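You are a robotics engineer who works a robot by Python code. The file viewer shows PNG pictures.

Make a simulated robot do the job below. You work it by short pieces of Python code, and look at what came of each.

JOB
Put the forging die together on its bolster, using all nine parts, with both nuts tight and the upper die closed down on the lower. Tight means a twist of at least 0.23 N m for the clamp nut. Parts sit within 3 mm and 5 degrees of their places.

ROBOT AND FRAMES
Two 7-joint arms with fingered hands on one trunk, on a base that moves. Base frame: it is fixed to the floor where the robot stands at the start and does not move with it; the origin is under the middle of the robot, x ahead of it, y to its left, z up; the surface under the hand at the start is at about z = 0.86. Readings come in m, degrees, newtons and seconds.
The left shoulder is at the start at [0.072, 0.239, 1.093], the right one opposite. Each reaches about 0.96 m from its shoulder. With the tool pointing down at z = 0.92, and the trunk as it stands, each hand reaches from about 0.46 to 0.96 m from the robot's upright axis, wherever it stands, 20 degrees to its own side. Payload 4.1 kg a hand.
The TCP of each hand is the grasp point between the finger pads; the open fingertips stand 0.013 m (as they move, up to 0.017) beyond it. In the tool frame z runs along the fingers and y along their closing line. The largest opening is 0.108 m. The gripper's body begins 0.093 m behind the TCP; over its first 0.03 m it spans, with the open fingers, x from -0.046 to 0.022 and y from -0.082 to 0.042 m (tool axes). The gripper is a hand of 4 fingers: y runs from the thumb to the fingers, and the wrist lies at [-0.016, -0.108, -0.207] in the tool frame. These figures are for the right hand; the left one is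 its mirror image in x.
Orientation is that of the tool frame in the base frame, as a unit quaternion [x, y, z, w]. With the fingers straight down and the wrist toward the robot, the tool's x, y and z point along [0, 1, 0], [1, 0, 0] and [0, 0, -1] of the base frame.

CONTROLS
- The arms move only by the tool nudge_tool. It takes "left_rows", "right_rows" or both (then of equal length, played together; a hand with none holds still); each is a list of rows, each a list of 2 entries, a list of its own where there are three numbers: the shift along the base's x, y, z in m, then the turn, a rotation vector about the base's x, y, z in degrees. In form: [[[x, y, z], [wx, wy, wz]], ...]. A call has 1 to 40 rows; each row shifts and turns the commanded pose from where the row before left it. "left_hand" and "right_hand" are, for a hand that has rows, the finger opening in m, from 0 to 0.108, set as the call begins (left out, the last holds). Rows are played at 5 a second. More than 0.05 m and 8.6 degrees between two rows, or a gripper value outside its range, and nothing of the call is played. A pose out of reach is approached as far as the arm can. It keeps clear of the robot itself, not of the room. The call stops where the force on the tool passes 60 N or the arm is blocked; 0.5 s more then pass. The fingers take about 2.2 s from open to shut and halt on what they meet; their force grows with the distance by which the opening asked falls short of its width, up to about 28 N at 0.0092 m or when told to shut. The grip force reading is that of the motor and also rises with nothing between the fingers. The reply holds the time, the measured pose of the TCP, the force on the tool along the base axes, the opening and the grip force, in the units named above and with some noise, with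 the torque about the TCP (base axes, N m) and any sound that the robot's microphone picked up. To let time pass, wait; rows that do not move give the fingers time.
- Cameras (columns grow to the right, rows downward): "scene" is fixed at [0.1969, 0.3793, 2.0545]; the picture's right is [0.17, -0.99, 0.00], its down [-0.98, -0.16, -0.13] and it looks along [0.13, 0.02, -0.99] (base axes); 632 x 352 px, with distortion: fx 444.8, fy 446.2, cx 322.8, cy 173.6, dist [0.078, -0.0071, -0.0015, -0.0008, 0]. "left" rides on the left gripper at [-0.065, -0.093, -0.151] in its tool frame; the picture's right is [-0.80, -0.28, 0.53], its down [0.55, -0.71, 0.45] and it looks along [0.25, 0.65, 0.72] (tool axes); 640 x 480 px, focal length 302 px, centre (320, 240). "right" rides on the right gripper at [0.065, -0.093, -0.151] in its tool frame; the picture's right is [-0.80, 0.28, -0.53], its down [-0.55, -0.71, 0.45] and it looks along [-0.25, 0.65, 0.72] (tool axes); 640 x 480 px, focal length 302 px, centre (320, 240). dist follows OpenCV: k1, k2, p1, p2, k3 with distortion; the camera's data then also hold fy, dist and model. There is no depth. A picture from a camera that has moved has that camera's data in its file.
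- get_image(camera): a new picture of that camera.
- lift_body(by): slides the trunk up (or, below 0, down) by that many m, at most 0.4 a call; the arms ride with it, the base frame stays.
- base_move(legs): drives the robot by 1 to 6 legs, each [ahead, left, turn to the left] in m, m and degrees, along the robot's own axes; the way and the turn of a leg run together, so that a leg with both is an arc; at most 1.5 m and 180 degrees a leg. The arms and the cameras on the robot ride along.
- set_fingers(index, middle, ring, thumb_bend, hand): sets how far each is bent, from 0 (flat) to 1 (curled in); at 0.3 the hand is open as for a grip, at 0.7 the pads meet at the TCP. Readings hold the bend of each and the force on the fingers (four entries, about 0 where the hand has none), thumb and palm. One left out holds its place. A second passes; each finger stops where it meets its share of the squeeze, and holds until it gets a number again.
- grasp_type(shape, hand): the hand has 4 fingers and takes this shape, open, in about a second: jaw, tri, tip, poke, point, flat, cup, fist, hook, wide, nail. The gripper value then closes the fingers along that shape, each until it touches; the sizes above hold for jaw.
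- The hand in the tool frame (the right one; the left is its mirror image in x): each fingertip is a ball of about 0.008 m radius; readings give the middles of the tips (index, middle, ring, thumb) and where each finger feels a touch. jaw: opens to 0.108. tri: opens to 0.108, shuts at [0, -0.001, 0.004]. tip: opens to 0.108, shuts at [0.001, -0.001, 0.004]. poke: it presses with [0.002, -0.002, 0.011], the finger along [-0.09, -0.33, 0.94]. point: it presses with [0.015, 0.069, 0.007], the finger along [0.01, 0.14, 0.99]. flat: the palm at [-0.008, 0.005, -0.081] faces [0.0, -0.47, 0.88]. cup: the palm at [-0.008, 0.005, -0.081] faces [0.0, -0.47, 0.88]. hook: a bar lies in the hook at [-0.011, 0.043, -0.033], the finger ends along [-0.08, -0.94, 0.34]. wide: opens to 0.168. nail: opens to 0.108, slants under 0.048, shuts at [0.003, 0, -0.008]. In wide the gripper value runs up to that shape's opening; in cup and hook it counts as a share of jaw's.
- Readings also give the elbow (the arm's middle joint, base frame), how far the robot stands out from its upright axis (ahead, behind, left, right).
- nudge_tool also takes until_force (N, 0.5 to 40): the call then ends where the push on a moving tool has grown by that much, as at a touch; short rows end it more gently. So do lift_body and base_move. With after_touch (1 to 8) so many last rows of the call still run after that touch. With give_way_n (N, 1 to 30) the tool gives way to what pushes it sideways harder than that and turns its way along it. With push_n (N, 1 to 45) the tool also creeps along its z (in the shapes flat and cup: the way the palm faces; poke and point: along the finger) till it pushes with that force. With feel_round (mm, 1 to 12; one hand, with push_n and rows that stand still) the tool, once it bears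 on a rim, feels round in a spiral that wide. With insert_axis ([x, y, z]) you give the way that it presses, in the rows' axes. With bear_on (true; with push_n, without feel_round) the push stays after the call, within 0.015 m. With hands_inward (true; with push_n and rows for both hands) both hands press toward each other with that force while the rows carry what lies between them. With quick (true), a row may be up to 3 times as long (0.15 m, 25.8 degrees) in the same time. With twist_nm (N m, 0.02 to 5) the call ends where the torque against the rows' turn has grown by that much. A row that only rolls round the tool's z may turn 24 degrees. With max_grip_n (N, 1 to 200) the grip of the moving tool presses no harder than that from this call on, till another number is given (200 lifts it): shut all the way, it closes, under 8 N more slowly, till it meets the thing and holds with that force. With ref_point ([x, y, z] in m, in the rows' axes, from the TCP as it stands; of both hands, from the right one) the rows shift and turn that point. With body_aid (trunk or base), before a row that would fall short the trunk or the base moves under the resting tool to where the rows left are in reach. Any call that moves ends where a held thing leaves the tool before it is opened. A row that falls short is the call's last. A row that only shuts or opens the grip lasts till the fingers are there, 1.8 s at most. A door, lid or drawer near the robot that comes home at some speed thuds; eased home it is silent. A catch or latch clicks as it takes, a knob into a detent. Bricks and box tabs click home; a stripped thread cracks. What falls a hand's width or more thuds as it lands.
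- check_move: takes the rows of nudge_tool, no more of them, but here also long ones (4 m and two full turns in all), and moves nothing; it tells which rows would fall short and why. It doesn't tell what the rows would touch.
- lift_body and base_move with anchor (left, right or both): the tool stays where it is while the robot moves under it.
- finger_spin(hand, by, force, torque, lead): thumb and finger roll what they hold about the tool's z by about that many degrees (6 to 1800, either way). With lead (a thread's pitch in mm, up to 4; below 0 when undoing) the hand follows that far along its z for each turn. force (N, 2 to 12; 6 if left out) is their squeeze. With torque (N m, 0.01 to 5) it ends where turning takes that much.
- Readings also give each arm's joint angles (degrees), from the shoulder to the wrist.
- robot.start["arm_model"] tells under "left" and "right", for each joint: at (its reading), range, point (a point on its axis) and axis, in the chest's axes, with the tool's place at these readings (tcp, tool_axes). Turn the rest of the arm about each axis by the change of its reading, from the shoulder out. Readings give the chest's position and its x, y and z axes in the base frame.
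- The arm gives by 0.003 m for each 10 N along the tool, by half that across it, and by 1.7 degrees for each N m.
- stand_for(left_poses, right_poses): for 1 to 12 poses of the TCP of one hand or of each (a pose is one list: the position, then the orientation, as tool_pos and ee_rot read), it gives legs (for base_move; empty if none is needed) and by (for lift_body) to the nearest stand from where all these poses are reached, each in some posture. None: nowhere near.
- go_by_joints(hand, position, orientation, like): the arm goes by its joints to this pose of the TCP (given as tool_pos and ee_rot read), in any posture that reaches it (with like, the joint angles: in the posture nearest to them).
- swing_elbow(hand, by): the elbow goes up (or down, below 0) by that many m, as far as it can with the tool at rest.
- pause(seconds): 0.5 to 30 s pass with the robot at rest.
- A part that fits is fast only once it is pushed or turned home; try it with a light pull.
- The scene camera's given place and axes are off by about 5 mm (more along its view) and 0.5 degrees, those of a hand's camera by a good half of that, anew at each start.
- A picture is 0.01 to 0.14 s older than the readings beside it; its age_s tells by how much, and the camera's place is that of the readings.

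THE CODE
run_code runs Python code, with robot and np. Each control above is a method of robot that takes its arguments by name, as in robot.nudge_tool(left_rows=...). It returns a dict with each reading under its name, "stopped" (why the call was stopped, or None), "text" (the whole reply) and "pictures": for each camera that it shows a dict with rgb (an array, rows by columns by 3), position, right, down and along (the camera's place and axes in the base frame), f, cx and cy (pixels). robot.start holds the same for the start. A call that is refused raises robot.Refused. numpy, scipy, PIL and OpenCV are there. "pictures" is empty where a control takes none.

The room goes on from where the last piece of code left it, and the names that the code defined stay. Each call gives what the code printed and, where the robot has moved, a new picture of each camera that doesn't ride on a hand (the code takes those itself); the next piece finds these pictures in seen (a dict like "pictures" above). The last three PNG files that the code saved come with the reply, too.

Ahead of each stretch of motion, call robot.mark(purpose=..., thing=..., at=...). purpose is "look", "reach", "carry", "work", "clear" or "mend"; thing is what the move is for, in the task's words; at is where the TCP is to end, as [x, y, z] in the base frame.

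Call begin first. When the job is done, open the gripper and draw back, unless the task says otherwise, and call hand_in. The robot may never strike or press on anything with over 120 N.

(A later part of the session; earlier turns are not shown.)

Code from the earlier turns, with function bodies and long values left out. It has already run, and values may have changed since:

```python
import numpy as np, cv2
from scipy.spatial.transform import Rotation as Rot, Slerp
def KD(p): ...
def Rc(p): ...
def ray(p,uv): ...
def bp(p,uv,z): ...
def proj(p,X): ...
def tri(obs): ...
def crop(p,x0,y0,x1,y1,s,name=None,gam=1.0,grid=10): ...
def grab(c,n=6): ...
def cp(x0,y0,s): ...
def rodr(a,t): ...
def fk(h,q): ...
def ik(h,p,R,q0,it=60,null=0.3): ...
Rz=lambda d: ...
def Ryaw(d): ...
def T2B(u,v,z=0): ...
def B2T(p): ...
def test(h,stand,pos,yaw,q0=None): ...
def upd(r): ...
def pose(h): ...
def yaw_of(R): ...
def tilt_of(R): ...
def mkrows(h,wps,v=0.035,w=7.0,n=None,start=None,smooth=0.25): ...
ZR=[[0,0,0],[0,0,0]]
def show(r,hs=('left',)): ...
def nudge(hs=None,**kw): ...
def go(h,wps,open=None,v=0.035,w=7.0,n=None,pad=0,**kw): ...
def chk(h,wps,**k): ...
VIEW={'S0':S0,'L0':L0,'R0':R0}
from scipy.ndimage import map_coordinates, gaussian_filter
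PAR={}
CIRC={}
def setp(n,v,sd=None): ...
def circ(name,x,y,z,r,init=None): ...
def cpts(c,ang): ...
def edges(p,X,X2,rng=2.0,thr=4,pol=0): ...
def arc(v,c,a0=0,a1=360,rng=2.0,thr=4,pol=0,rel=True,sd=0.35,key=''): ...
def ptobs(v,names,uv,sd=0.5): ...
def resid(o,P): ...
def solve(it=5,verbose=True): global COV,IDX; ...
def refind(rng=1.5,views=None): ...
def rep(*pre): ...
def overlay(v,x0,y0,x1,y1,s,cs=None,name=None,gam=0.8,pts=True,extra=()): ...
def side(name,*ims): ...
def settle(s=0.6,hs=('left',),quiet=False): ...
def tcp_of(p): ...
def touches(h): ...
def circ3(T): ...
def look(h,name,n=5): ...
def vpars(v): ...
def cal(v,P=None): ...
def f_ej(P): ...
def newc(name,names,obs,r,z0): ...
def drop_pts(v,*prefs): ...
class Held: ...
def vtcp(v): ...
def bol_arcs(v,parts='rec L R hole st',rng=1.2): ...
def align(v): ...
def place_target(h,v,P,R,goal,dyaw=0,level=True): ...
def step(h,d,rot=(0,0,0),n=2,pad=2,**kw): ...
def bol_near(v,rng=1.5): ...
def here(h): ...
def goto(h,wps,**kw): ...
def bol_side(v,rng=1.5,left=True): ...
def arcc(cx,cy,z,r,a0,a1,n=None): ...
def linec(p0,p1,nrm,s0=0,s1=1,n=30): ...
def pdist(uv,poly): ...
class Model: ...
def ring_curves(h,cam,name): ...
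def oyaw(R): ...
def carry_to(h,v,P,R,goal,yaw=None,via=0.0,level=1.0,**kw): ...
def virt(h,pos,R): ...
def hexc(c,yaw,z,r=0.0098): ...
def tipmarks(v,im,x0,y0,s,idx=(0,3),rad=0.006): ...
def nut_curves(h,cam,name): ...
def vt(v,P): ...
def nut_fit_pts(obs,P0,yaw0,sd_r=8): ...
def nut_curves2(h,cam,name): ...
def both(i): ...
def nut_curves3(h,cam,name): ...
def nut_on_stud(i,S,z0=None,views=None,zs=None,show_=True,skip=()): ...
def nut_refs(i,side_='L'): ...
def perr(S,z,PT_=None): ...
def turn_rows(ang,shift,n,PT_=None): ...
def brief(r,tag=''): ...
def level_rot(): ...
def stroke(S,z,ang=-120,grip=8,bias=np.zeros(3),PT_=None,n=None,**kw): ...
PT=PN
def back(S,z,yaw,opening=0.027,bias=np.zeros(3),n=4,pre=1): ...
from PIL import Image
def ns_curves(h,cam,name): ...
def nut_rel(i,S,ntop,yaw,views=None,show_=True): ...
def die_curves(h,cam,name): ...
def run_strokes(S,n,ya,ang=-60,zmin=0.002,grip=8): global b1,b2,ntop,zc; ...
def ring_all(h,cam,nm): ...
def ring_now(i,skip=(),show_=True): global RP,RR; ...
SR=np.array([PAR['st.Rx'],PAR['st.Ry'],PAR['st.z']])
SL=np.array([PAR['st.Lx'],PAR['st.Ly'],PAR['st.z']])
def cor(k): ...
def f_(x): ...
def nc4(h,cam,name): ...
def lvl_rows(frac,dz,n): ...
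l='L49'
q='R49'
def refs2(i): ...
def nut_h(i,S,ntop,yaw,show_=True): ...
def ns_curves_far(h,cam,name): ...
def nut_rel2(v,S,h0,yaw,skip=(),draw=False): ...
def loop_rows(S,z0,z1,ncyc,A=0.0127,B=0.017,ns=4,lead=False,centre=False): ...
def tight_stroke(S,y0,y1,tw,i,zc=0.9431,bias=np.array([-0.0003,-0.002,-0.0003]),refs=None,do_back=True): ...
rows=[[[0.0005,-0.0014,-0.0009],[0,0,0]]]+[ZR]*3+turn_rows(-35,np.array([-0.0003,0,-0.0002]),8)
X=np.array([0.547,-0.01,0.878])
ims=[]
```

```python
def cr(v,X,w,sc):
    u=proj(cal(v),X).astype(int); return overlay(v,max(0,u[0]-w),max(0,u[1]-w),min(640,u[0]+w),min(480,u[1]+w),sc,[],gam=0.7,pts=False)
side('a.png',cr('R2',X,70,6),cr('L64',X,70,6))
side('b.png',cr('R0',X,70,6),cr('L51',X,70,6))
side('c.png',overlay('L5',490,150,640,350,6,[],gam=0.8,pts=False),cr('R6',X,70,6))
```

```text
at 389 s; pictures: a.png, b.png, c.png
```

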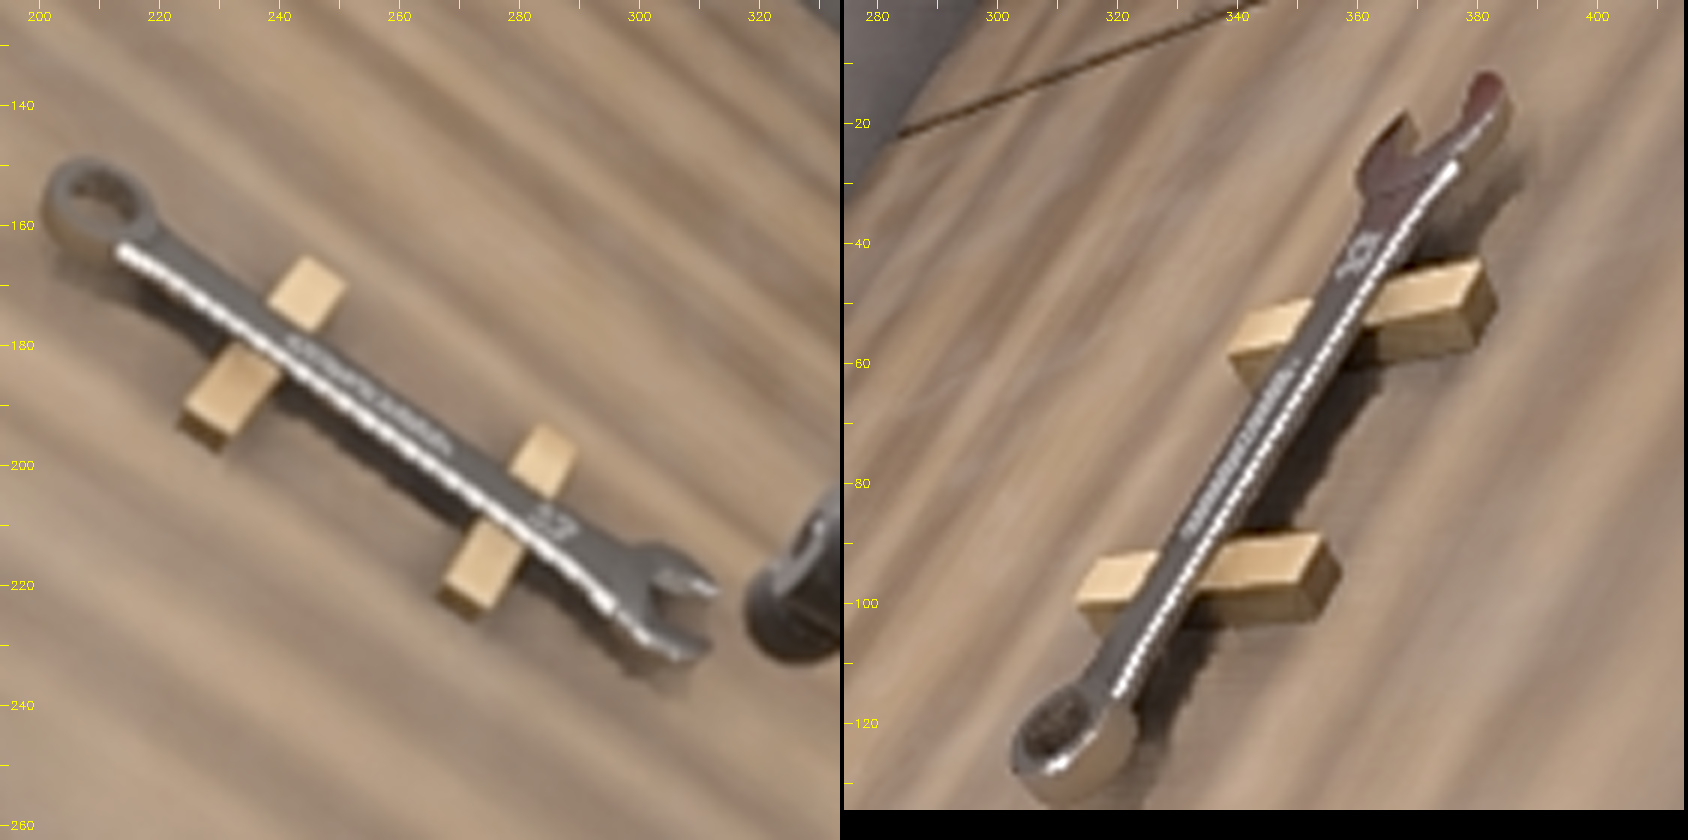

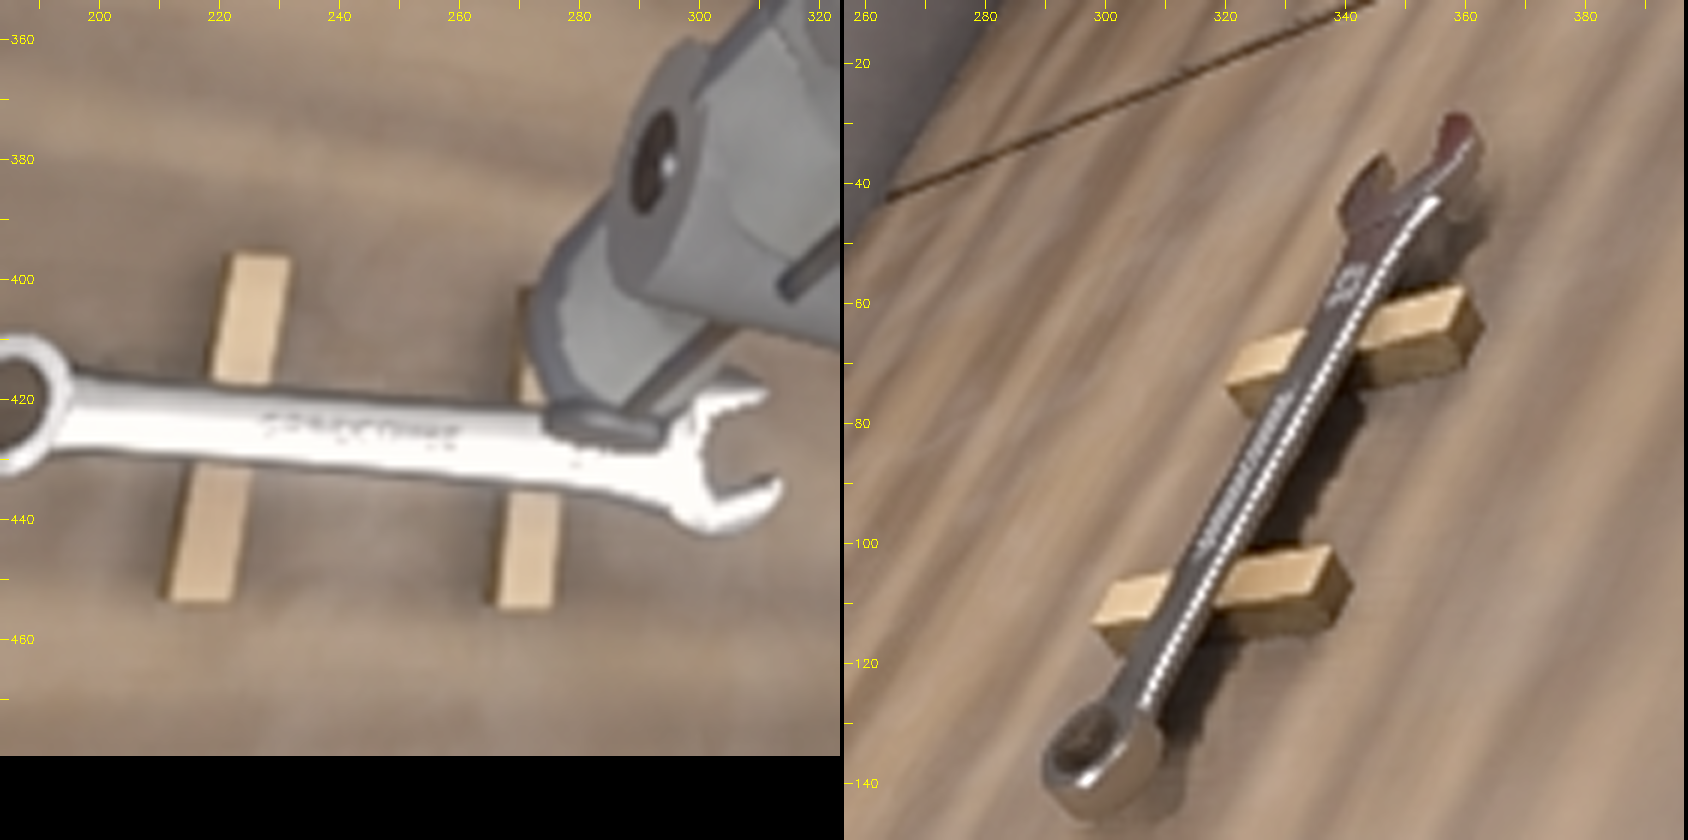

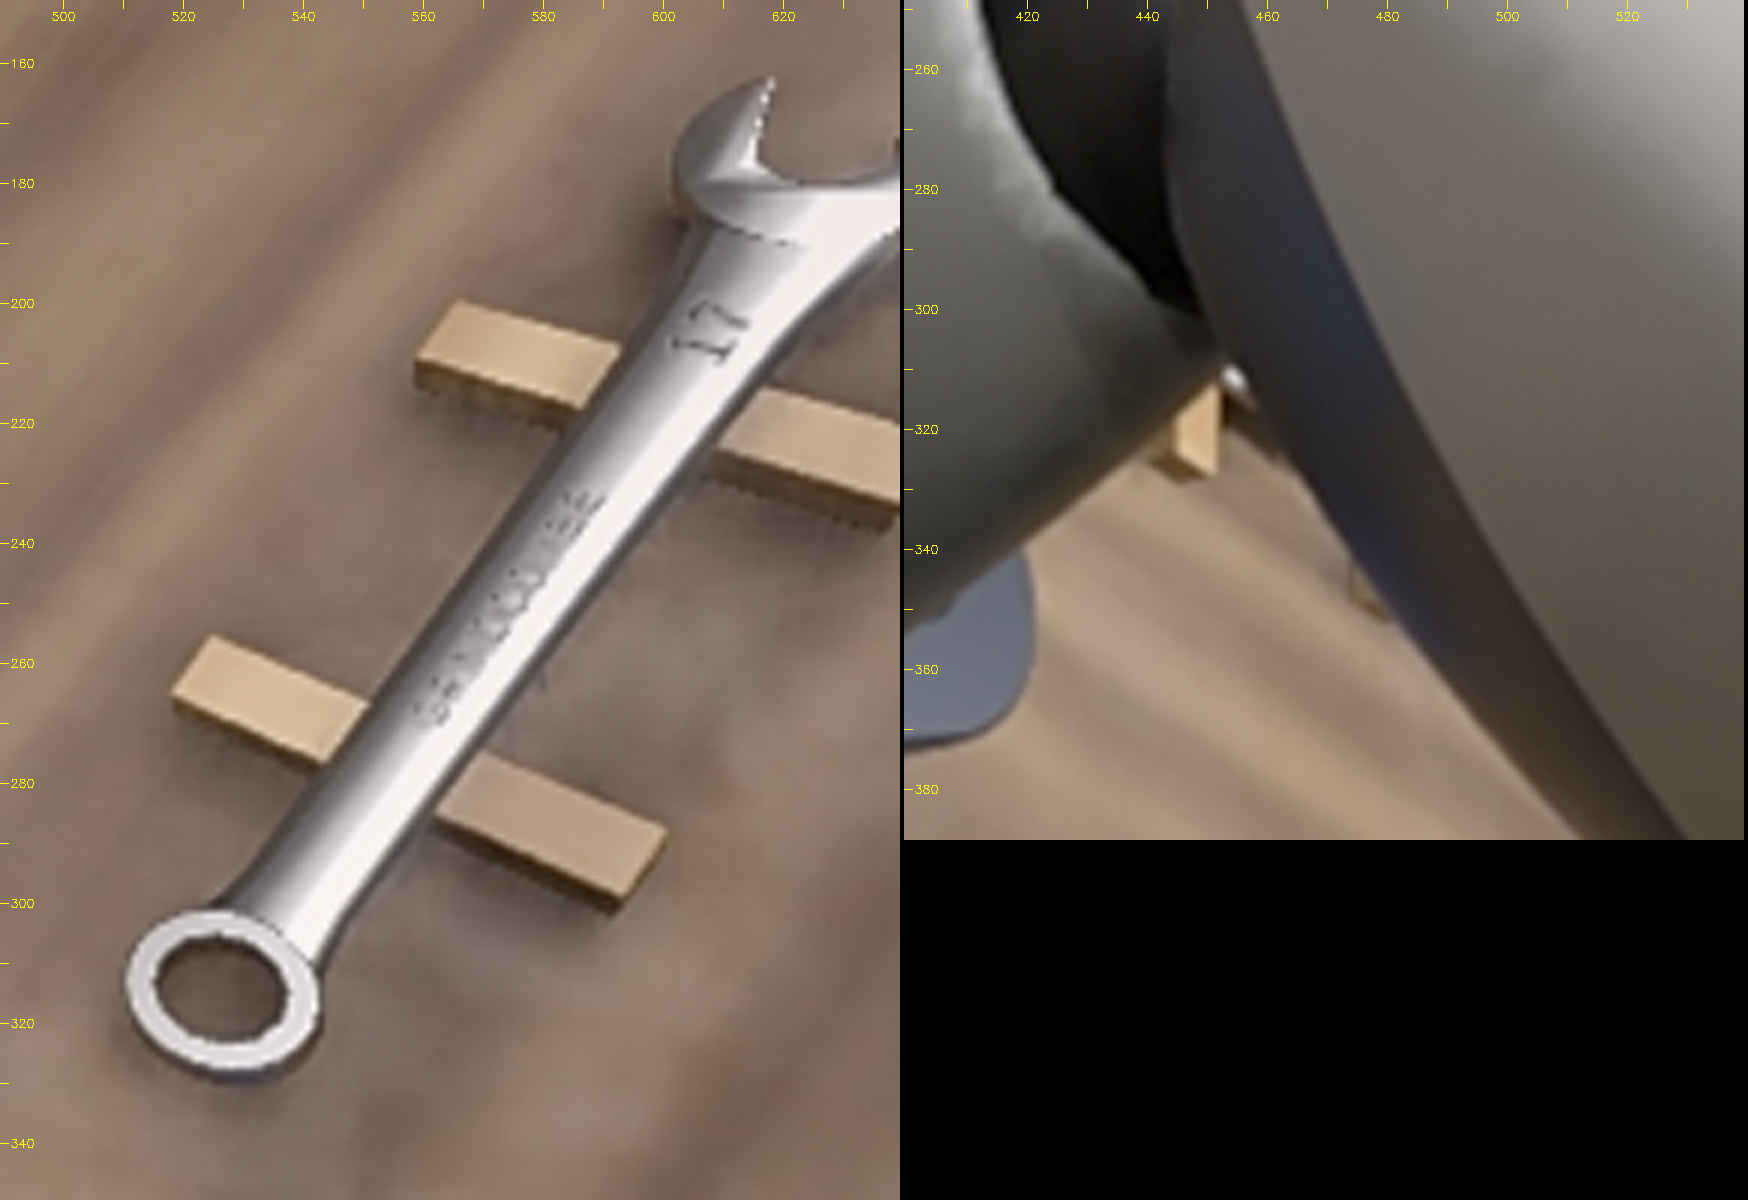

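```python
def T(obs): 
    X,res=tri([(cal(v),u) for v,u in obs]); print(X.round(4),[x.tolist() for x in res]); return X
print('ring top centre'); Xr=T([('L5',(526.7,314.3)),('R2',(209.8,155.2)),('L64',(310.2,120.8)),('L51',(297.0,133.2)),('R4',(326.3,77.8)),('S5',(455.5,132.5))])
print('far jaw tip'); Xa=T([('L5',(618.3,162.7)),('R2',(312.7,219.5)),('L64',(368.3,18.3)),('L51',(346.6,35.2)),('S5',(529.3,117.5))])
print('near jaw tip'); Xb=T([('R2',(311.6,230.0)),('L64',(382.3,11.5)),('L51',(359.5,28.3)),('S5',(532.8,125.3)),('R0',(313.7,434))])
print('block1 near corner'); T([('L5',(600.5,288.2)),('R2',(231.7,192.8)),('L64',(353.5,88.5)),('L51',(337.5,100.3))])
print('block2 far corner'); T([('L5',(558.6,209.3)),('R2',(283.5,193.2)),('L64',(338.8,58.7)),('L51',(320.3,73.8))])
def rect(v,O,yaw,z,a0,a1,b0,b1,s=7000):
    p=cal(v); a=np.arange(a0,a1,1/s); b=np.arange(b1,b0,-1/s); A,B=np.meshgrid(a,b); M=Rz(yaw)
    Xs=np.c_[A.ravel(),B.ravel(),0*A.ravel()]@M.T+[O[0],O[1],z]; u=proj(p,Xs)
    im=np.dstack([map_coordinates(p['rgb'][...,k],u.T[::-1],order=3,mode='constant') for k in range(3)]).reshape(len(b),len(a),3)
    im=(255*(np.clip(im,0,255)/255)**0.75).astype(np.uint8).copy()
    for x in np.arange(np.ceil(a0*100),a1*100): cv2.line(im,(int((x/100-a0)*s),0),(int((x/100-a0)*s),8),(255,255,0),1); cv2.putText(im,str(int(x*10)),(int((x/100-a0)*s)-8,20),0,0.4,(255,255,0))
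    for y in np.arange(np.ceil(b0*100),b1*100): cv2.line(im,(0,int((b1-y/100)*s)),(8,int((b1-y/100)*s)),(255,255,0),1); cv2.putText(im,str(int(y*10)),(10,int((b1-y/100)*s)+4),0,0.4,(255,255,0))
    return im
Image.fromarray(np.vstack([rect(v,Xr,-73,0.879,-0.02,0.21,-0.022,0.026) for v in ['L5','S5','R0','R2']])).save('a.png')
```

```text
ring top centre
[0.5166 0.085  0.8814] [[-0.3, 0.4], [0.8, 0.2], [-0.0, -0.6], [0.6, 0.3], [-0.0, -0.6], [-0.3, 0.1]]
far jaw tip
[ 0.5859 -0.0975  0.8792] [[-1.3, -0.0], [0.4, 1.1], [-0.3, -1.1], [-0.2, -0.2], [-0.9, 0.3]]
near jaw tip
[ 0.5677 -0.1094  0.8788] [[0.6, 0.9], [-0.4, -0.7], [-0.3, 0.3], [-0.6, -0.1], [-0.3, 0.4]]
block1 near corner
[0.5005 0.0187 0.8745] [[-0.2, 0.2], [-0.1, 0.6], [-0.4, -0.8], [-0.2, 0.4]]
block2 far corner
[ 0.5862 -0.0265  0.872 ] [[0.2, -0.2], [-0.0, -0.2], [-0.3, -0.3], [0.4, 0.5]]
at 389 s; pictures: a.png
```

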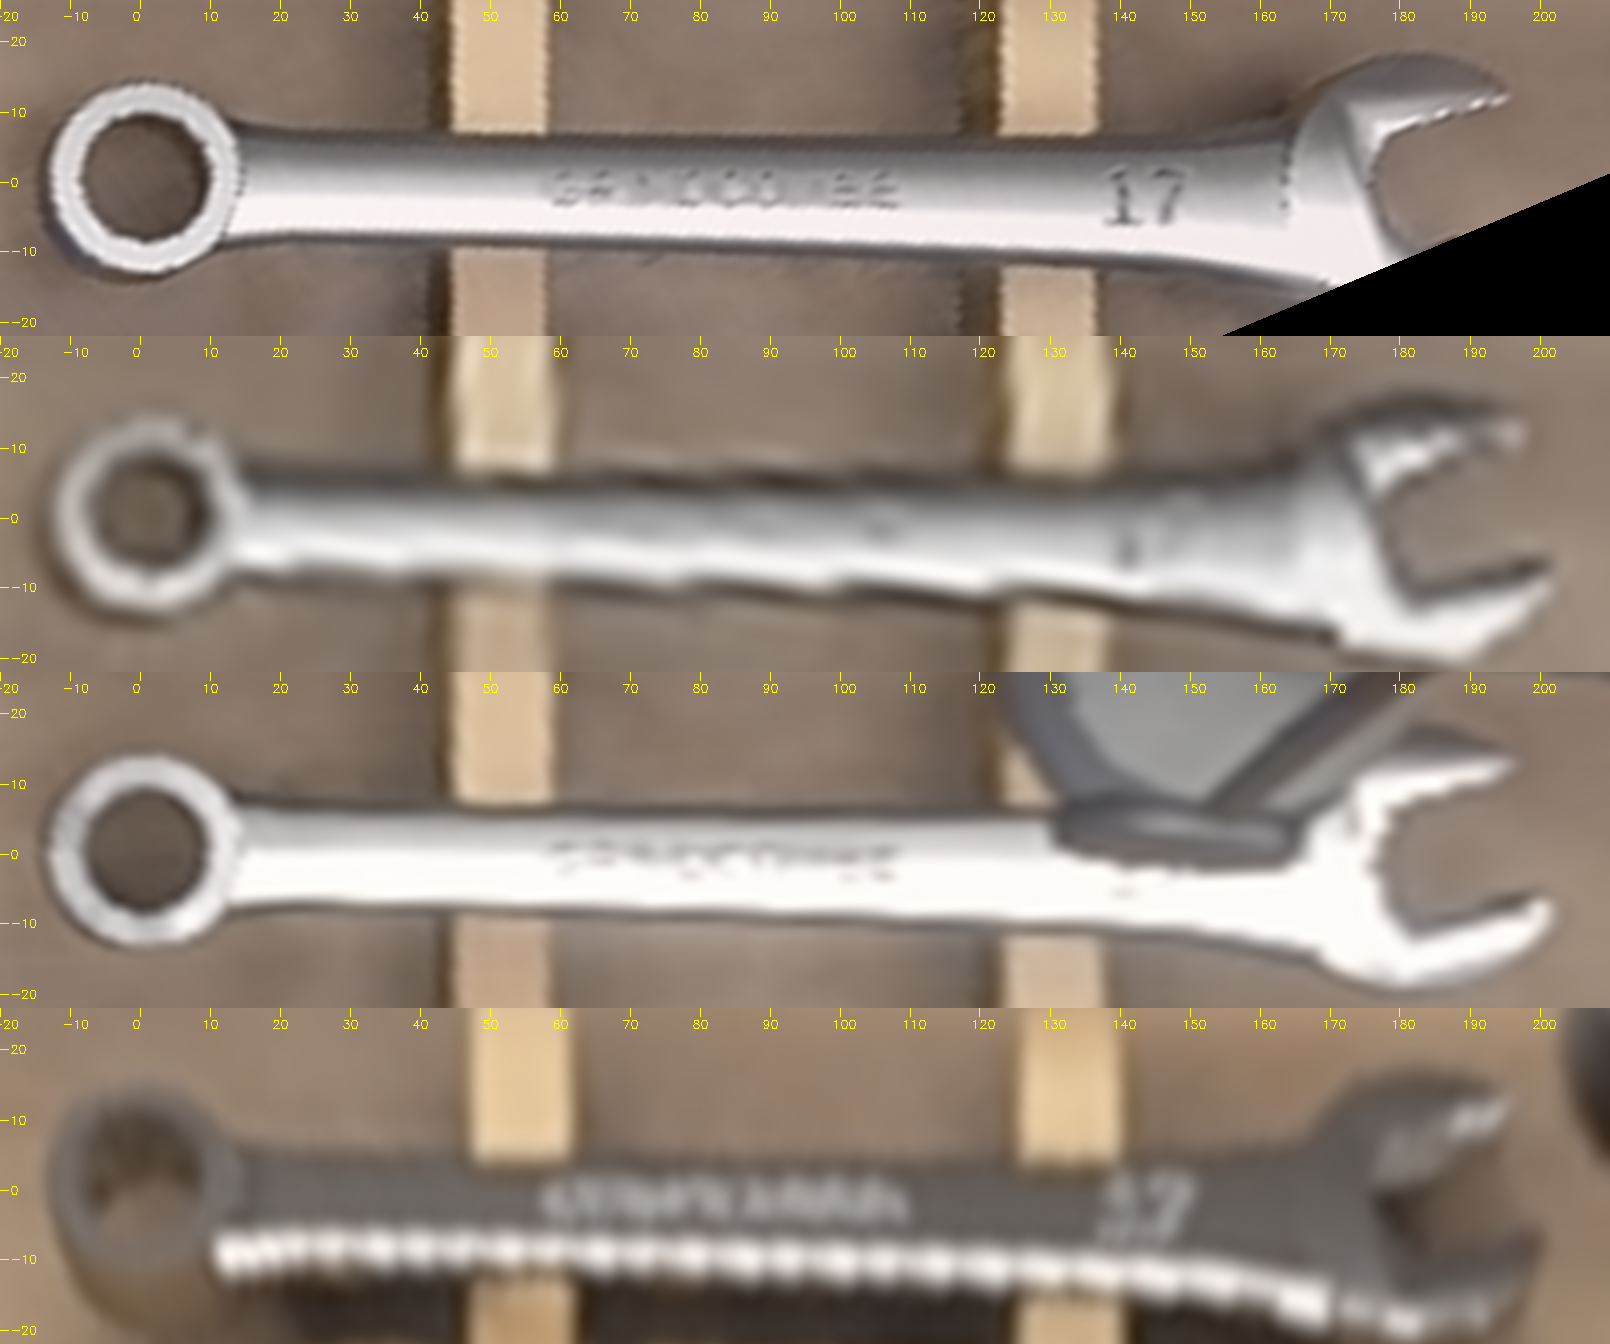

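```python
side('a.png',*[rect(v,Xr,-73,0.8812,-0.016,0.018,-0.016,0.018,s=17000) for v in ['L5','R0','R4']])
side('b.png',*[cr(v,Xr-[0,0,0.004],18,16) for v in ['R4','L64','L61']])
for v in ['L5','R0','R4','L64','L61']: print(v,(cal(v)['position']-Xr).round(3))
```

```text
L5 [-0.077  0.062  0.365]
R0 [-0.038  0.089  0.487]
R4 [-0.327 -0.108  0.156]
L64 [-0.358  0.105  0.21 ]
L61 [-0.341  0.068  0.209]
at 389 s; pictures: a.png, b.png
```

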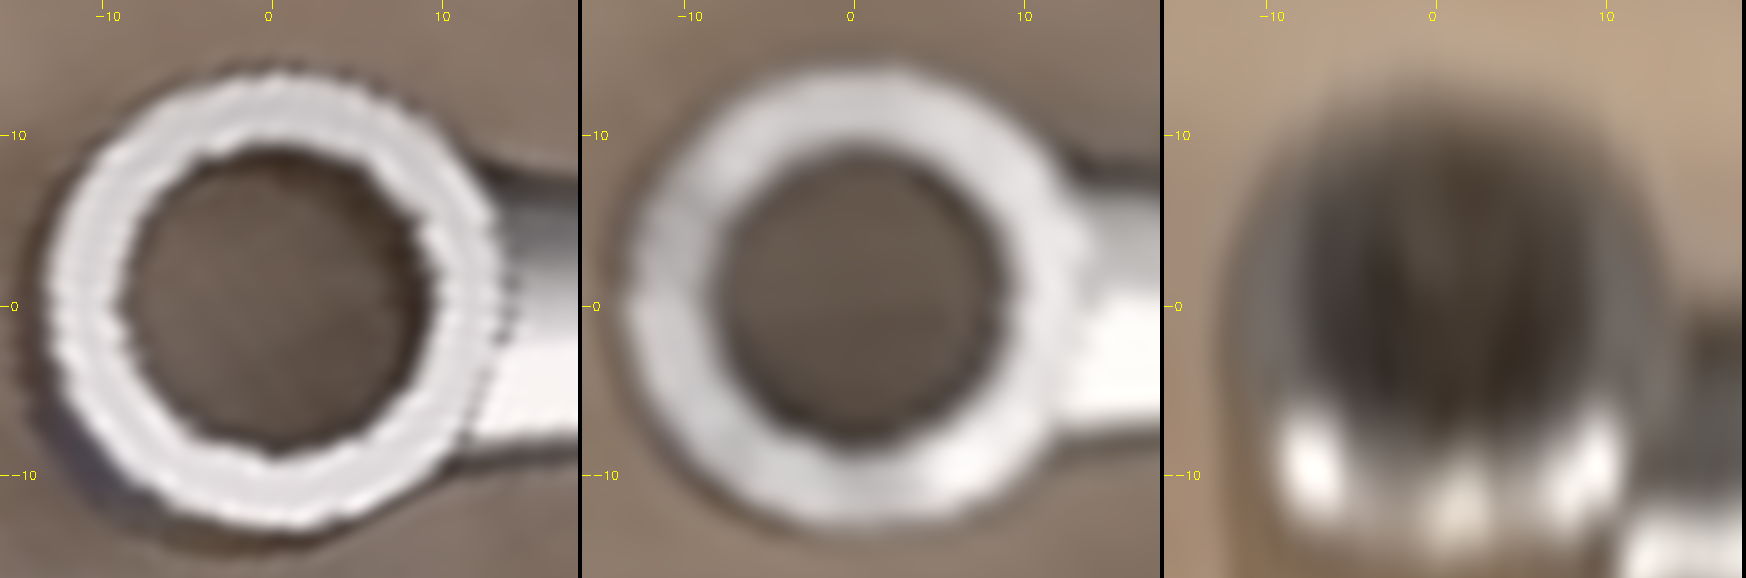

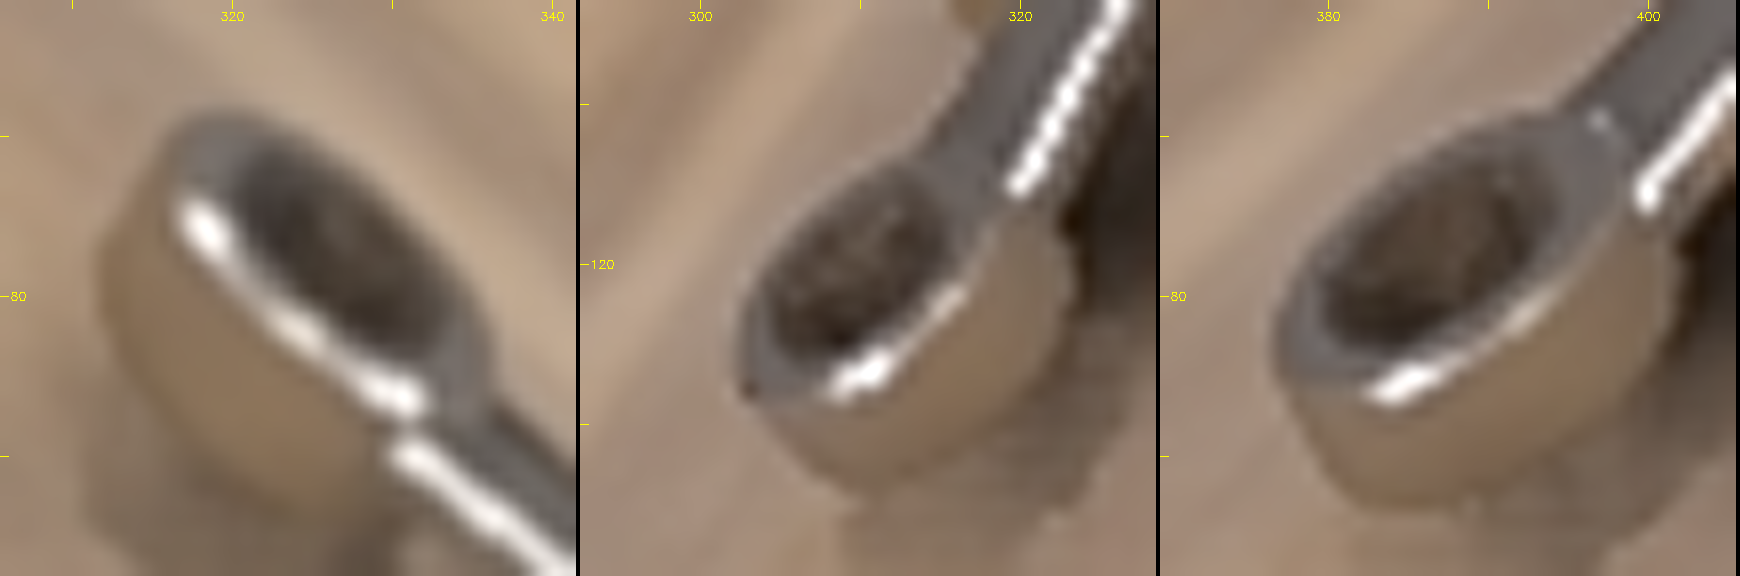

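```python
J=Xr+Rz(-73)@[0.187,-0.001,0]
side('a.png',*[rect(v,J,-73+14.5,0.8792,-0.022,0.018,-0.022,0.022,s=15000) for v in ['L5','R0','S5']])
side('b.png',*[rect(v,J,-73+14.5,0.8792,-0.022,0.018,-0.022,0.022,s=15000) for v in ['L64','L51','R2']])
```

```text
at 389 s; pictures: a.png, b.png
```

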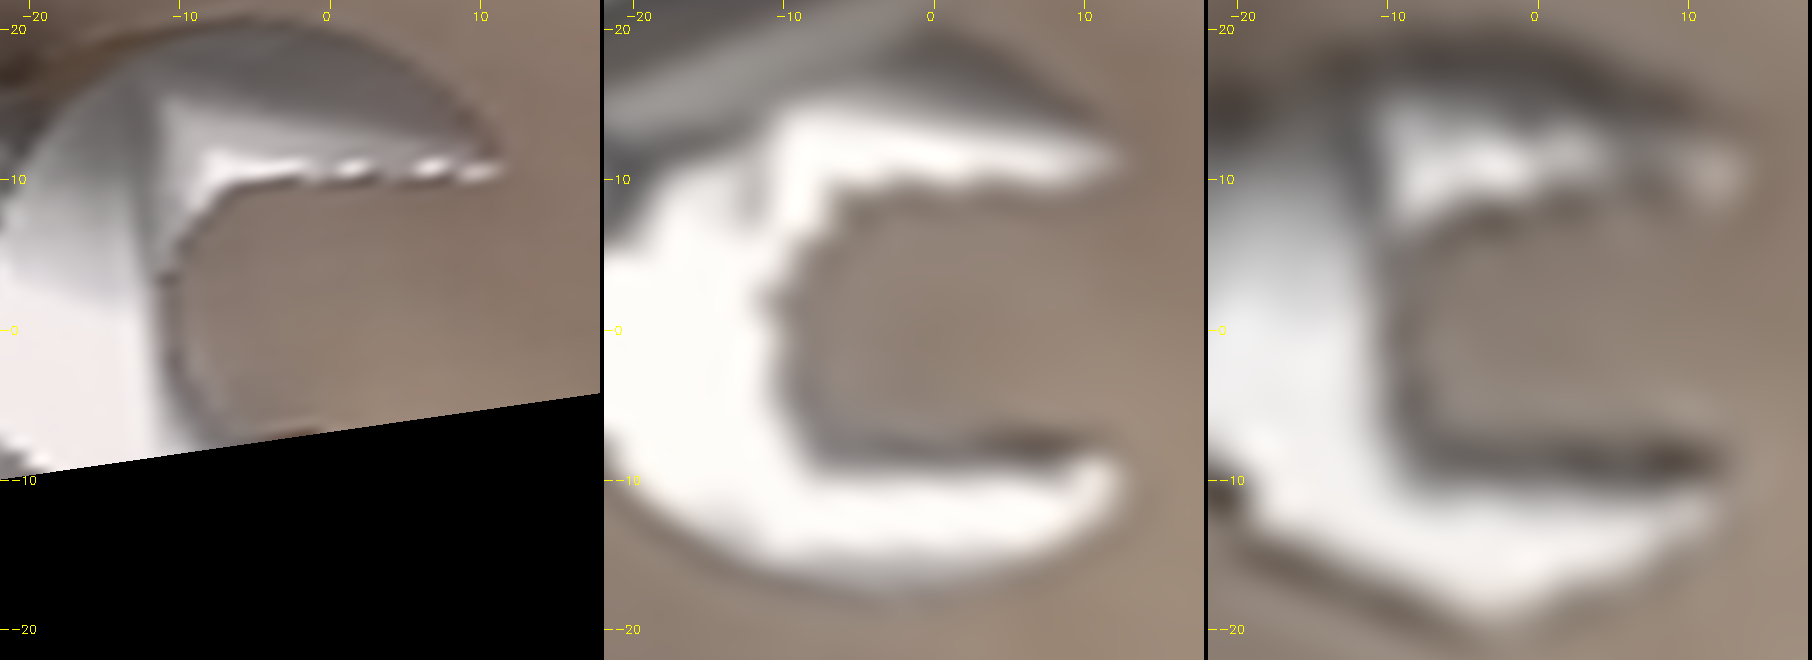

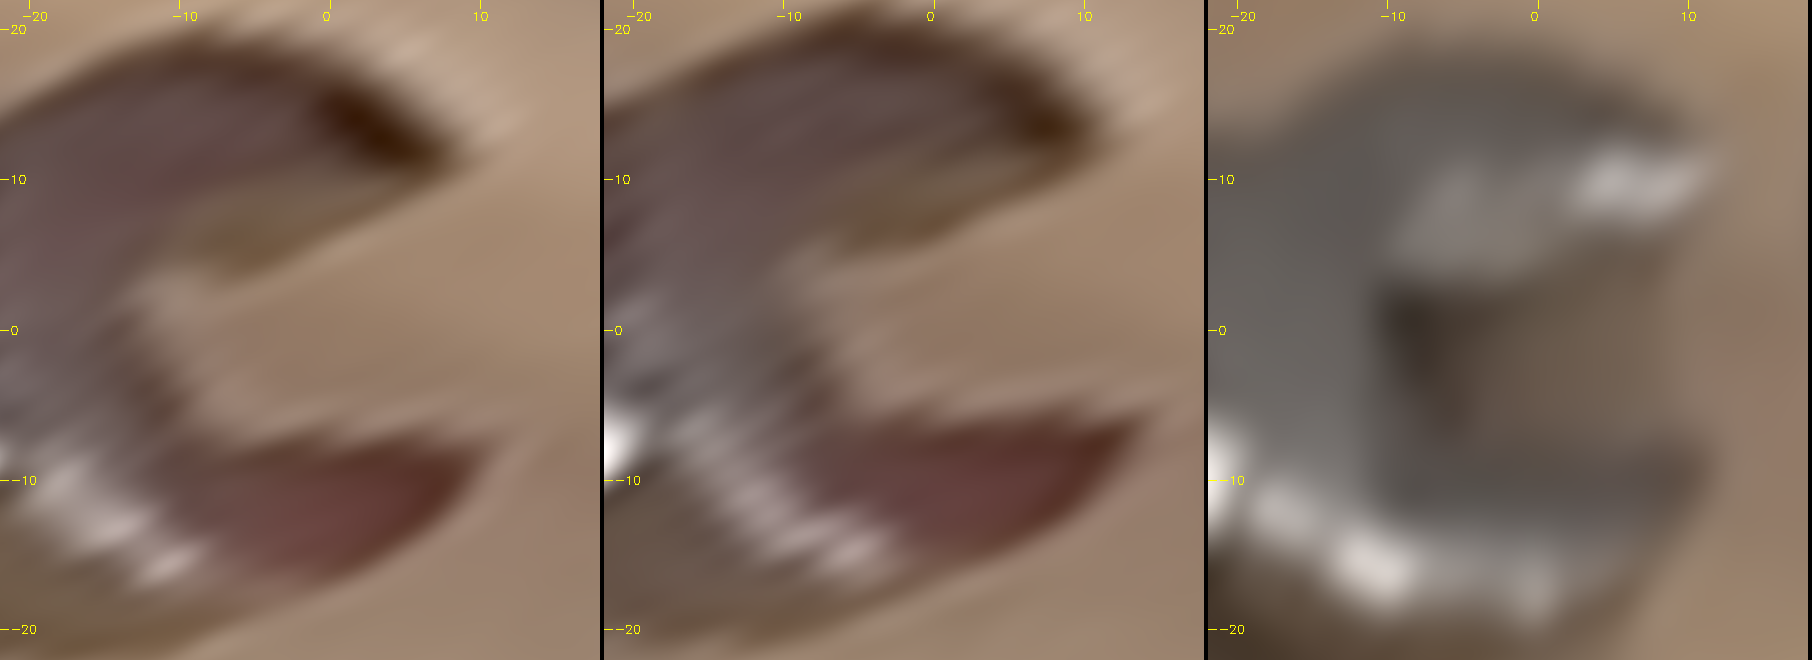

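```python
SPA=Rz(-73.4)  # spanner axis ring -> jaw
def sp_pt(s,b=0,z=0.8765): X=Xr+Rz(-73)@[s,b,0]; X[2]=z; return X
G=sp_pt(0.090,-0.0012); J=sp_pt(0.187,0.0002)
def hand_at_nut(S,psi,z=0.949,back_=0.0):
    d=Rz(psi-17)@(G-J); X=np.array([S[0],S[1],0])+d; X[2]=z
    return X-back_*np.array([np.cos(np.radians(psi-75.5)),np.sin(np.radians(psi-75.5)),0]),Ryaw(psi)
def q_of(R): return Rot.from_matrix(R).as_quat().tolist()
def long_rows(h,wps):
    p,R=pose(h); rows=[]
    for X,Rn in wps:
        rows.append([(np.array(X)-p).tolist(),np.degrees(Rot.from_matrix(Rn@R.T).as_rotvec()).tolist()]); p,R=np.array(X),Rn
    return rows
def cm(h,wps): print(h,robot.check_move(**{h+'_rows':long_rows(h,wps)})['text'],'\n')
up=np.array([0,0,0.08])
t,R=pose('left')
cm('left',[(t+up,R),(G+up,Ryaw(17)),(G,Ryaw(17))])
cm('left',[(t+up,R),hand_at_nut(SR,-76.5,1.0),hand_at_nut(SR,-76.5),hand_at_nut(SR,-100),hand_at_nut(SR,-125)])
cm('left',[(t+up,R),hand_at_nut(SL,16.5,1.0),hand_at_nut(SL,16.5)]+[hand_at_nut(SL,a) for a in(-10,-40,-70,-95)])
cm('left',[(t+up,R),hand_at_nut(SL,76.5,1.0),hand_at_nut(SL,76.5)]+[hand_at_nut(SL,a) for a in(45,15,-10,-40,-70,-95)])
cm('right',[(G+up,Ryaw(17)),(G,Ryaw(17)),(G+up*1.5,Ryaw(17)),hand_at_nut(SR,103.5,1.0),hand_at_nut(SR,103.5),hand_at_nut(SR,70)])
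```

```text
left left hand would fall short: row 2, 3 (row 2: the arm would meet the other arm; short by 0.099 m and 11.0 degrees; no clear posture reaches the last pose from here; it does with the base 0.071 m ahead and -0.071 to the left and the trunk moved by -0.15; with body_aid the robot looks for a place from which the rows are in reach)
left fingertips at the last pose, as now bent (base frame): [[0.551, 0.003, 0.882], [0.538, 0.013, 0.937], [0.532, 0.03, 0.944], [0.533, 0.001, 0.881]] 

left every row is in reach
left fingertips at the last pose, as now bent (base frame): [[0.344, 0.168, 0.954], [0.359, 0.168, 1.009], [0.375, 0.159, 1.016], [0.356, 0.181, 0.953]] 

left every row is in reach
left fingertips at the last pose, as now bent (base frame): [[0.324, 0.339, 0.954], [0.338, 0.347, 1.009], [0.356, 0.346, 1.016], [0.329, 0.356, 0.953]] 

left left hand would fall short: row 2, 3 (row 2: the arm would meet the robot's body; short by 0.026 m and 13.0 degrees; another posture of the arm reaches the last pose; with body_aid the robot looks for a place from which the rows are in reach)
left fingertips at the last pose, as now bent (base frame): [[0.324, 0.339, 0.954], [0.338, 0.346, 1.009], [0.356, 0.346, 1.016], [0.329, 0.356, 0.953]] 

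right right hand would fall short: row 6 (row 6: the arm would meet the other arm; short by 0.004 m and 2.0 degrees; the last pose is in reach with the trunk moved by -0.25 m; with body_aid the robot looks for a place from which the rows are in reach)
right fingertips at the last pose, as now bent (base frame): [[0.187, 0.312, 0.945], [0.206, 0.309, 0.945], [0.199, 0.238, 1.009], [0.162, 0.194, 0.947]]
at 389 s; pictures: scene
```

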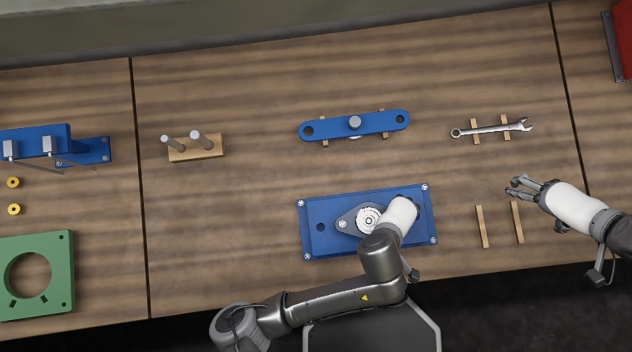

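```python
robot.mark(purpose="reach",thing="first nut",at=[float(SL[0]),float(SL[1]),0.9435])
# the commanded pose is still over the stud's axis
Rc=Ryaw(-23.5); tc=np.array([SR[0],SR[1],0.9418])-Rc@PT
Rg=Ryaw(31); tg=np.array([SL[0],SL[1],0.9440])-Rg@PT
rows=[ZR]*2+mkrows('left',[(tc+[0,0,0.028],Ryaw(-15)),(tg+[0,0,0.028],Ryaw(25)),(tg+[0,0,0.004],Rg)],v=0.025,w=7,start=(tc,Rc))+[ZR]
r=nudge(left_rows=rows,left_hand=0.026); print((perr(SL,0.944)*1e3).round(1))
both(70); l='L70';q='R70'
bol_arcs(l,'R',2); arc(l,'up.hR',0,360,2); bol_arcs(q,'R'); arc(q,'up.hL',0,360,1.5); arc(q,'up.hR',0,360,1.5); solve(2,verbose=False); refind(1.2,[l,q]); solve(1,verbose=False)
P,R=nut_on_stud(70,SR,show_=False); nut_rel(70,SR,SR[2]-0.0044,oyaw(R),show_=False)
P,R=nut_on_stud(70,SL,show_=False); nut_rel(70,SL,SL[2]-0.004,oyaw(R))
ring_now(70,skip=('hR',))
```

```text
t 394.0 stopped: None
left pos [0.2293, 0.3449, 0.9471] yaw 31.02 tilt [-0.11 -0.2 ] F [-0.1, -0.9, -0.5] M [-0.01, 0.04, 0.06] open 0.0261 grip 0.0
   ff [0.0, 0.0, 0.1, 0.0, 0.0, 0.1] tips [[-0.0018, 0.0212, -0.0081], [0.0097, -0.0041, -0.0507], [0.0275, -0.0075, -0.0605], [0.0, -0.0211, -0.0096]] 
   q [12.9, 19.9, -49.0, 120.1, -13.3, -102.2, 71.5] elbow [-0.1142, 0.5001, 1.0275]
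  | left joints allow a turn about the tool's z of: [340.0, -40.0]
Traceback (most recent call last):
  File "code132", line 7, in <module>
    r=nudge(left_rows=rows,left_hand=0.026); print((perr(SL,0.944)*1e3).round(1))
                                                    ~~~~^^^^^^^^^^
  File "code73", line 8, in perr
    t,R=here('left'); return t+R@(PT if PT_ is None else PT_)-np.array([S[0],S[1],z])
        ~~~~^^^^^^^^
  File "code33", line 3, in here
    p=dict(robot.get_image(camera=h)['pictures'][h]); p['cam']=h; t,R=tcp_of(p); rd,Rr=pose(h); al=PAR['alpha']
                                                                      ~~~~~~^^^
  File "code16", line 7, in tcp_of
    t,Rtc=CAMT[p['cam']]; R=Rc(p)@Rtc.T; return p['position']-R@t,R
                            ~~^^^
TypeError: 'numpy.ndarray' object is not callable
at 394 s; pictures: scene
```

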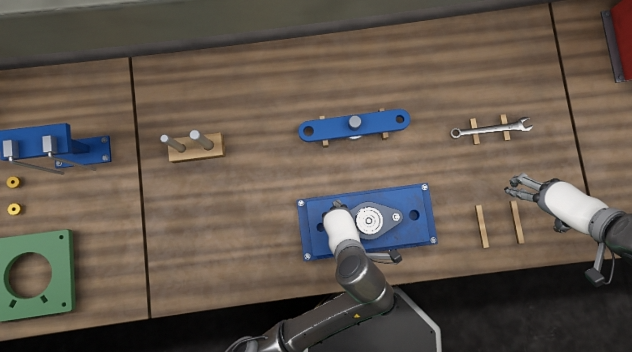

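```python
import linecache,re,ast
defs={}
for k in range(1,140):
    src=''.join(linecache.getlines(f'code{k}'))
    if not src: continue
    try: tree=ast.parse(src)
    except Exception: continue
    for n in tree.body:
        if isinstance(n,ast.FunctionDef): defs.setdefault(n.name,[]).append((k,ast.get_source_segment(src,n)))
for nm,L_ in defs.items():
    o=globals().get(nm)
    if not callable(o): print('NOT CALLABLE',nm,[k for k,_ in L_])
    elif len(L_)>1 and L_[0][0]<78<=L_[-1][0]: print('redefined',nm,[k for k,_ in L_])
print(defs.get('Rc'))
```

```text
NOT CALLABLE Rc [2]
redefined run_strokes [77, 89]
[(2, "def Rc(p):\n    M=np.array([p['right'],p['down'],p['along']]).T\n    U,_,Vt=np.linalg.svd(M); return U@Vt")]
at 394 s; pictures: none, as the robot has not moved
```

```python
exec(defs['Rc'][0][1])
print((perr(SL,0.944)*1e3).round(1))
both(70); l='L70';q='R70'
bol_arcs(l,'R',2); arc(l,'up.hR',0,360,2); bol_arcs(q,'R'); arc(q,'up.hL',0,360,1.5); arc(q,'up.hR',0,360,1.5); solve(2,verbose=False); refind(1.2,[l,q]); solve(1,verbose=False)
P,R=nut_on_stud(70,SR,show_=False); nut_rel(70,SR,SR[2]-0.0044,oyaw(R),show_=False); Y2=oyaw(R)%60
P,R=nut_on_stud(70,SL,show_=False); nut_rel(70,SL,SL[2]-0.004,oyaw(R))
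ring_now(70,skip=('hR',))
```

```text
[ 0.2 -1.4  2.2]
L70 tcp [0.2286 0.344  0.945 ] vs reading (mm) [-0.7 -0.9 -2.1] deg [ 0.21 -0.04  0.09] sd 0.0
R70 tcp [ 0.3242 -0.0372  1.1003] vs reading (mm) [0.6 0.3 1.9] deg [0.12 0.08 0.13] sd 0.0
coarse 80.0 -3.8 57
P [0.2676 0.2183 0.9493] tilt [-0.44 -2.4 ] yaw 61.60 sd mm [0.05 0.03 0.07] deg [0.46 0.43 0.5 ] [('e0', 2, 0.23), ('e1', 9, 0.21), ('e2', 9, 0.11), ('e3', 9, 0.13), ('e4', 9, 0.19), ('e5', 9, 0.43), ('e0', 9, 0.33), ('e1', 9, 0.18), ('e2', 9, 0.08), ('e3', 9, 0.2), ('e4', 9, 0.21), ('e5', 9, 0.25)]
nut top - stud top (mm) [-0.2  -0.21 -4.06] yaw mod 60: 1.6
{'af': np.float64(16.36), 'H': 8.0, 'rh': 5.3, 'dz': np.float64(4.49), 'rs': np.float64(4.03)}
L70 yaw 1.2
{'af': np.float64(17.16), 'H': 8.0, 'rh': 5.3, 'dz': np.float64(4.3), 'rs': np.float64(3.99)}
R70 yaw 1.9
coarse 67.5 -3.4 33
P [0.2296 0.344  0.9505] tilt [ 0.06 -2.84] yaw 32.92 sd mm [0.05 0.11 0.13] deg [0.42 0.52 0.71] [('e0', 9, 0.24), ('e1', 9, 0.32), ('e2', 9, 0.23), ('e3', 9, 0.06), ('e4', 9, 0.11), ('e5', 9, 0.12), ('e0', 9, 0.26), ('e1', 9, 0.32), ('e2', 9, 0.23), ('e3', 9, 0.12), ('e4', 9, 0.17), ('e5', 9, 0.2)]
nut top - stud top (mm) [-0.04 -0.83 -2.8 ] yaw mod 60: 32.9
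{'af': np.float64(16.85), 'H': 8.0, 'rh': 5.3, 'dz': np.float64(3.64), 'rs': np.float64(4.16)}
L70 yaw 33.2
{'af': np.float64(17.25), 'H': 8.0, 'rh': 5.3, 'dz': np.float64(3.93), 'rs': np.float64(4.12)}
R70 yaw 30.7
ring centre off [-0.61 -1.1   1.81] yaw 17.50 ends z-ZRING L,R [2.7, 0.92]
at 394 s; pictures: a.png, b.png
```

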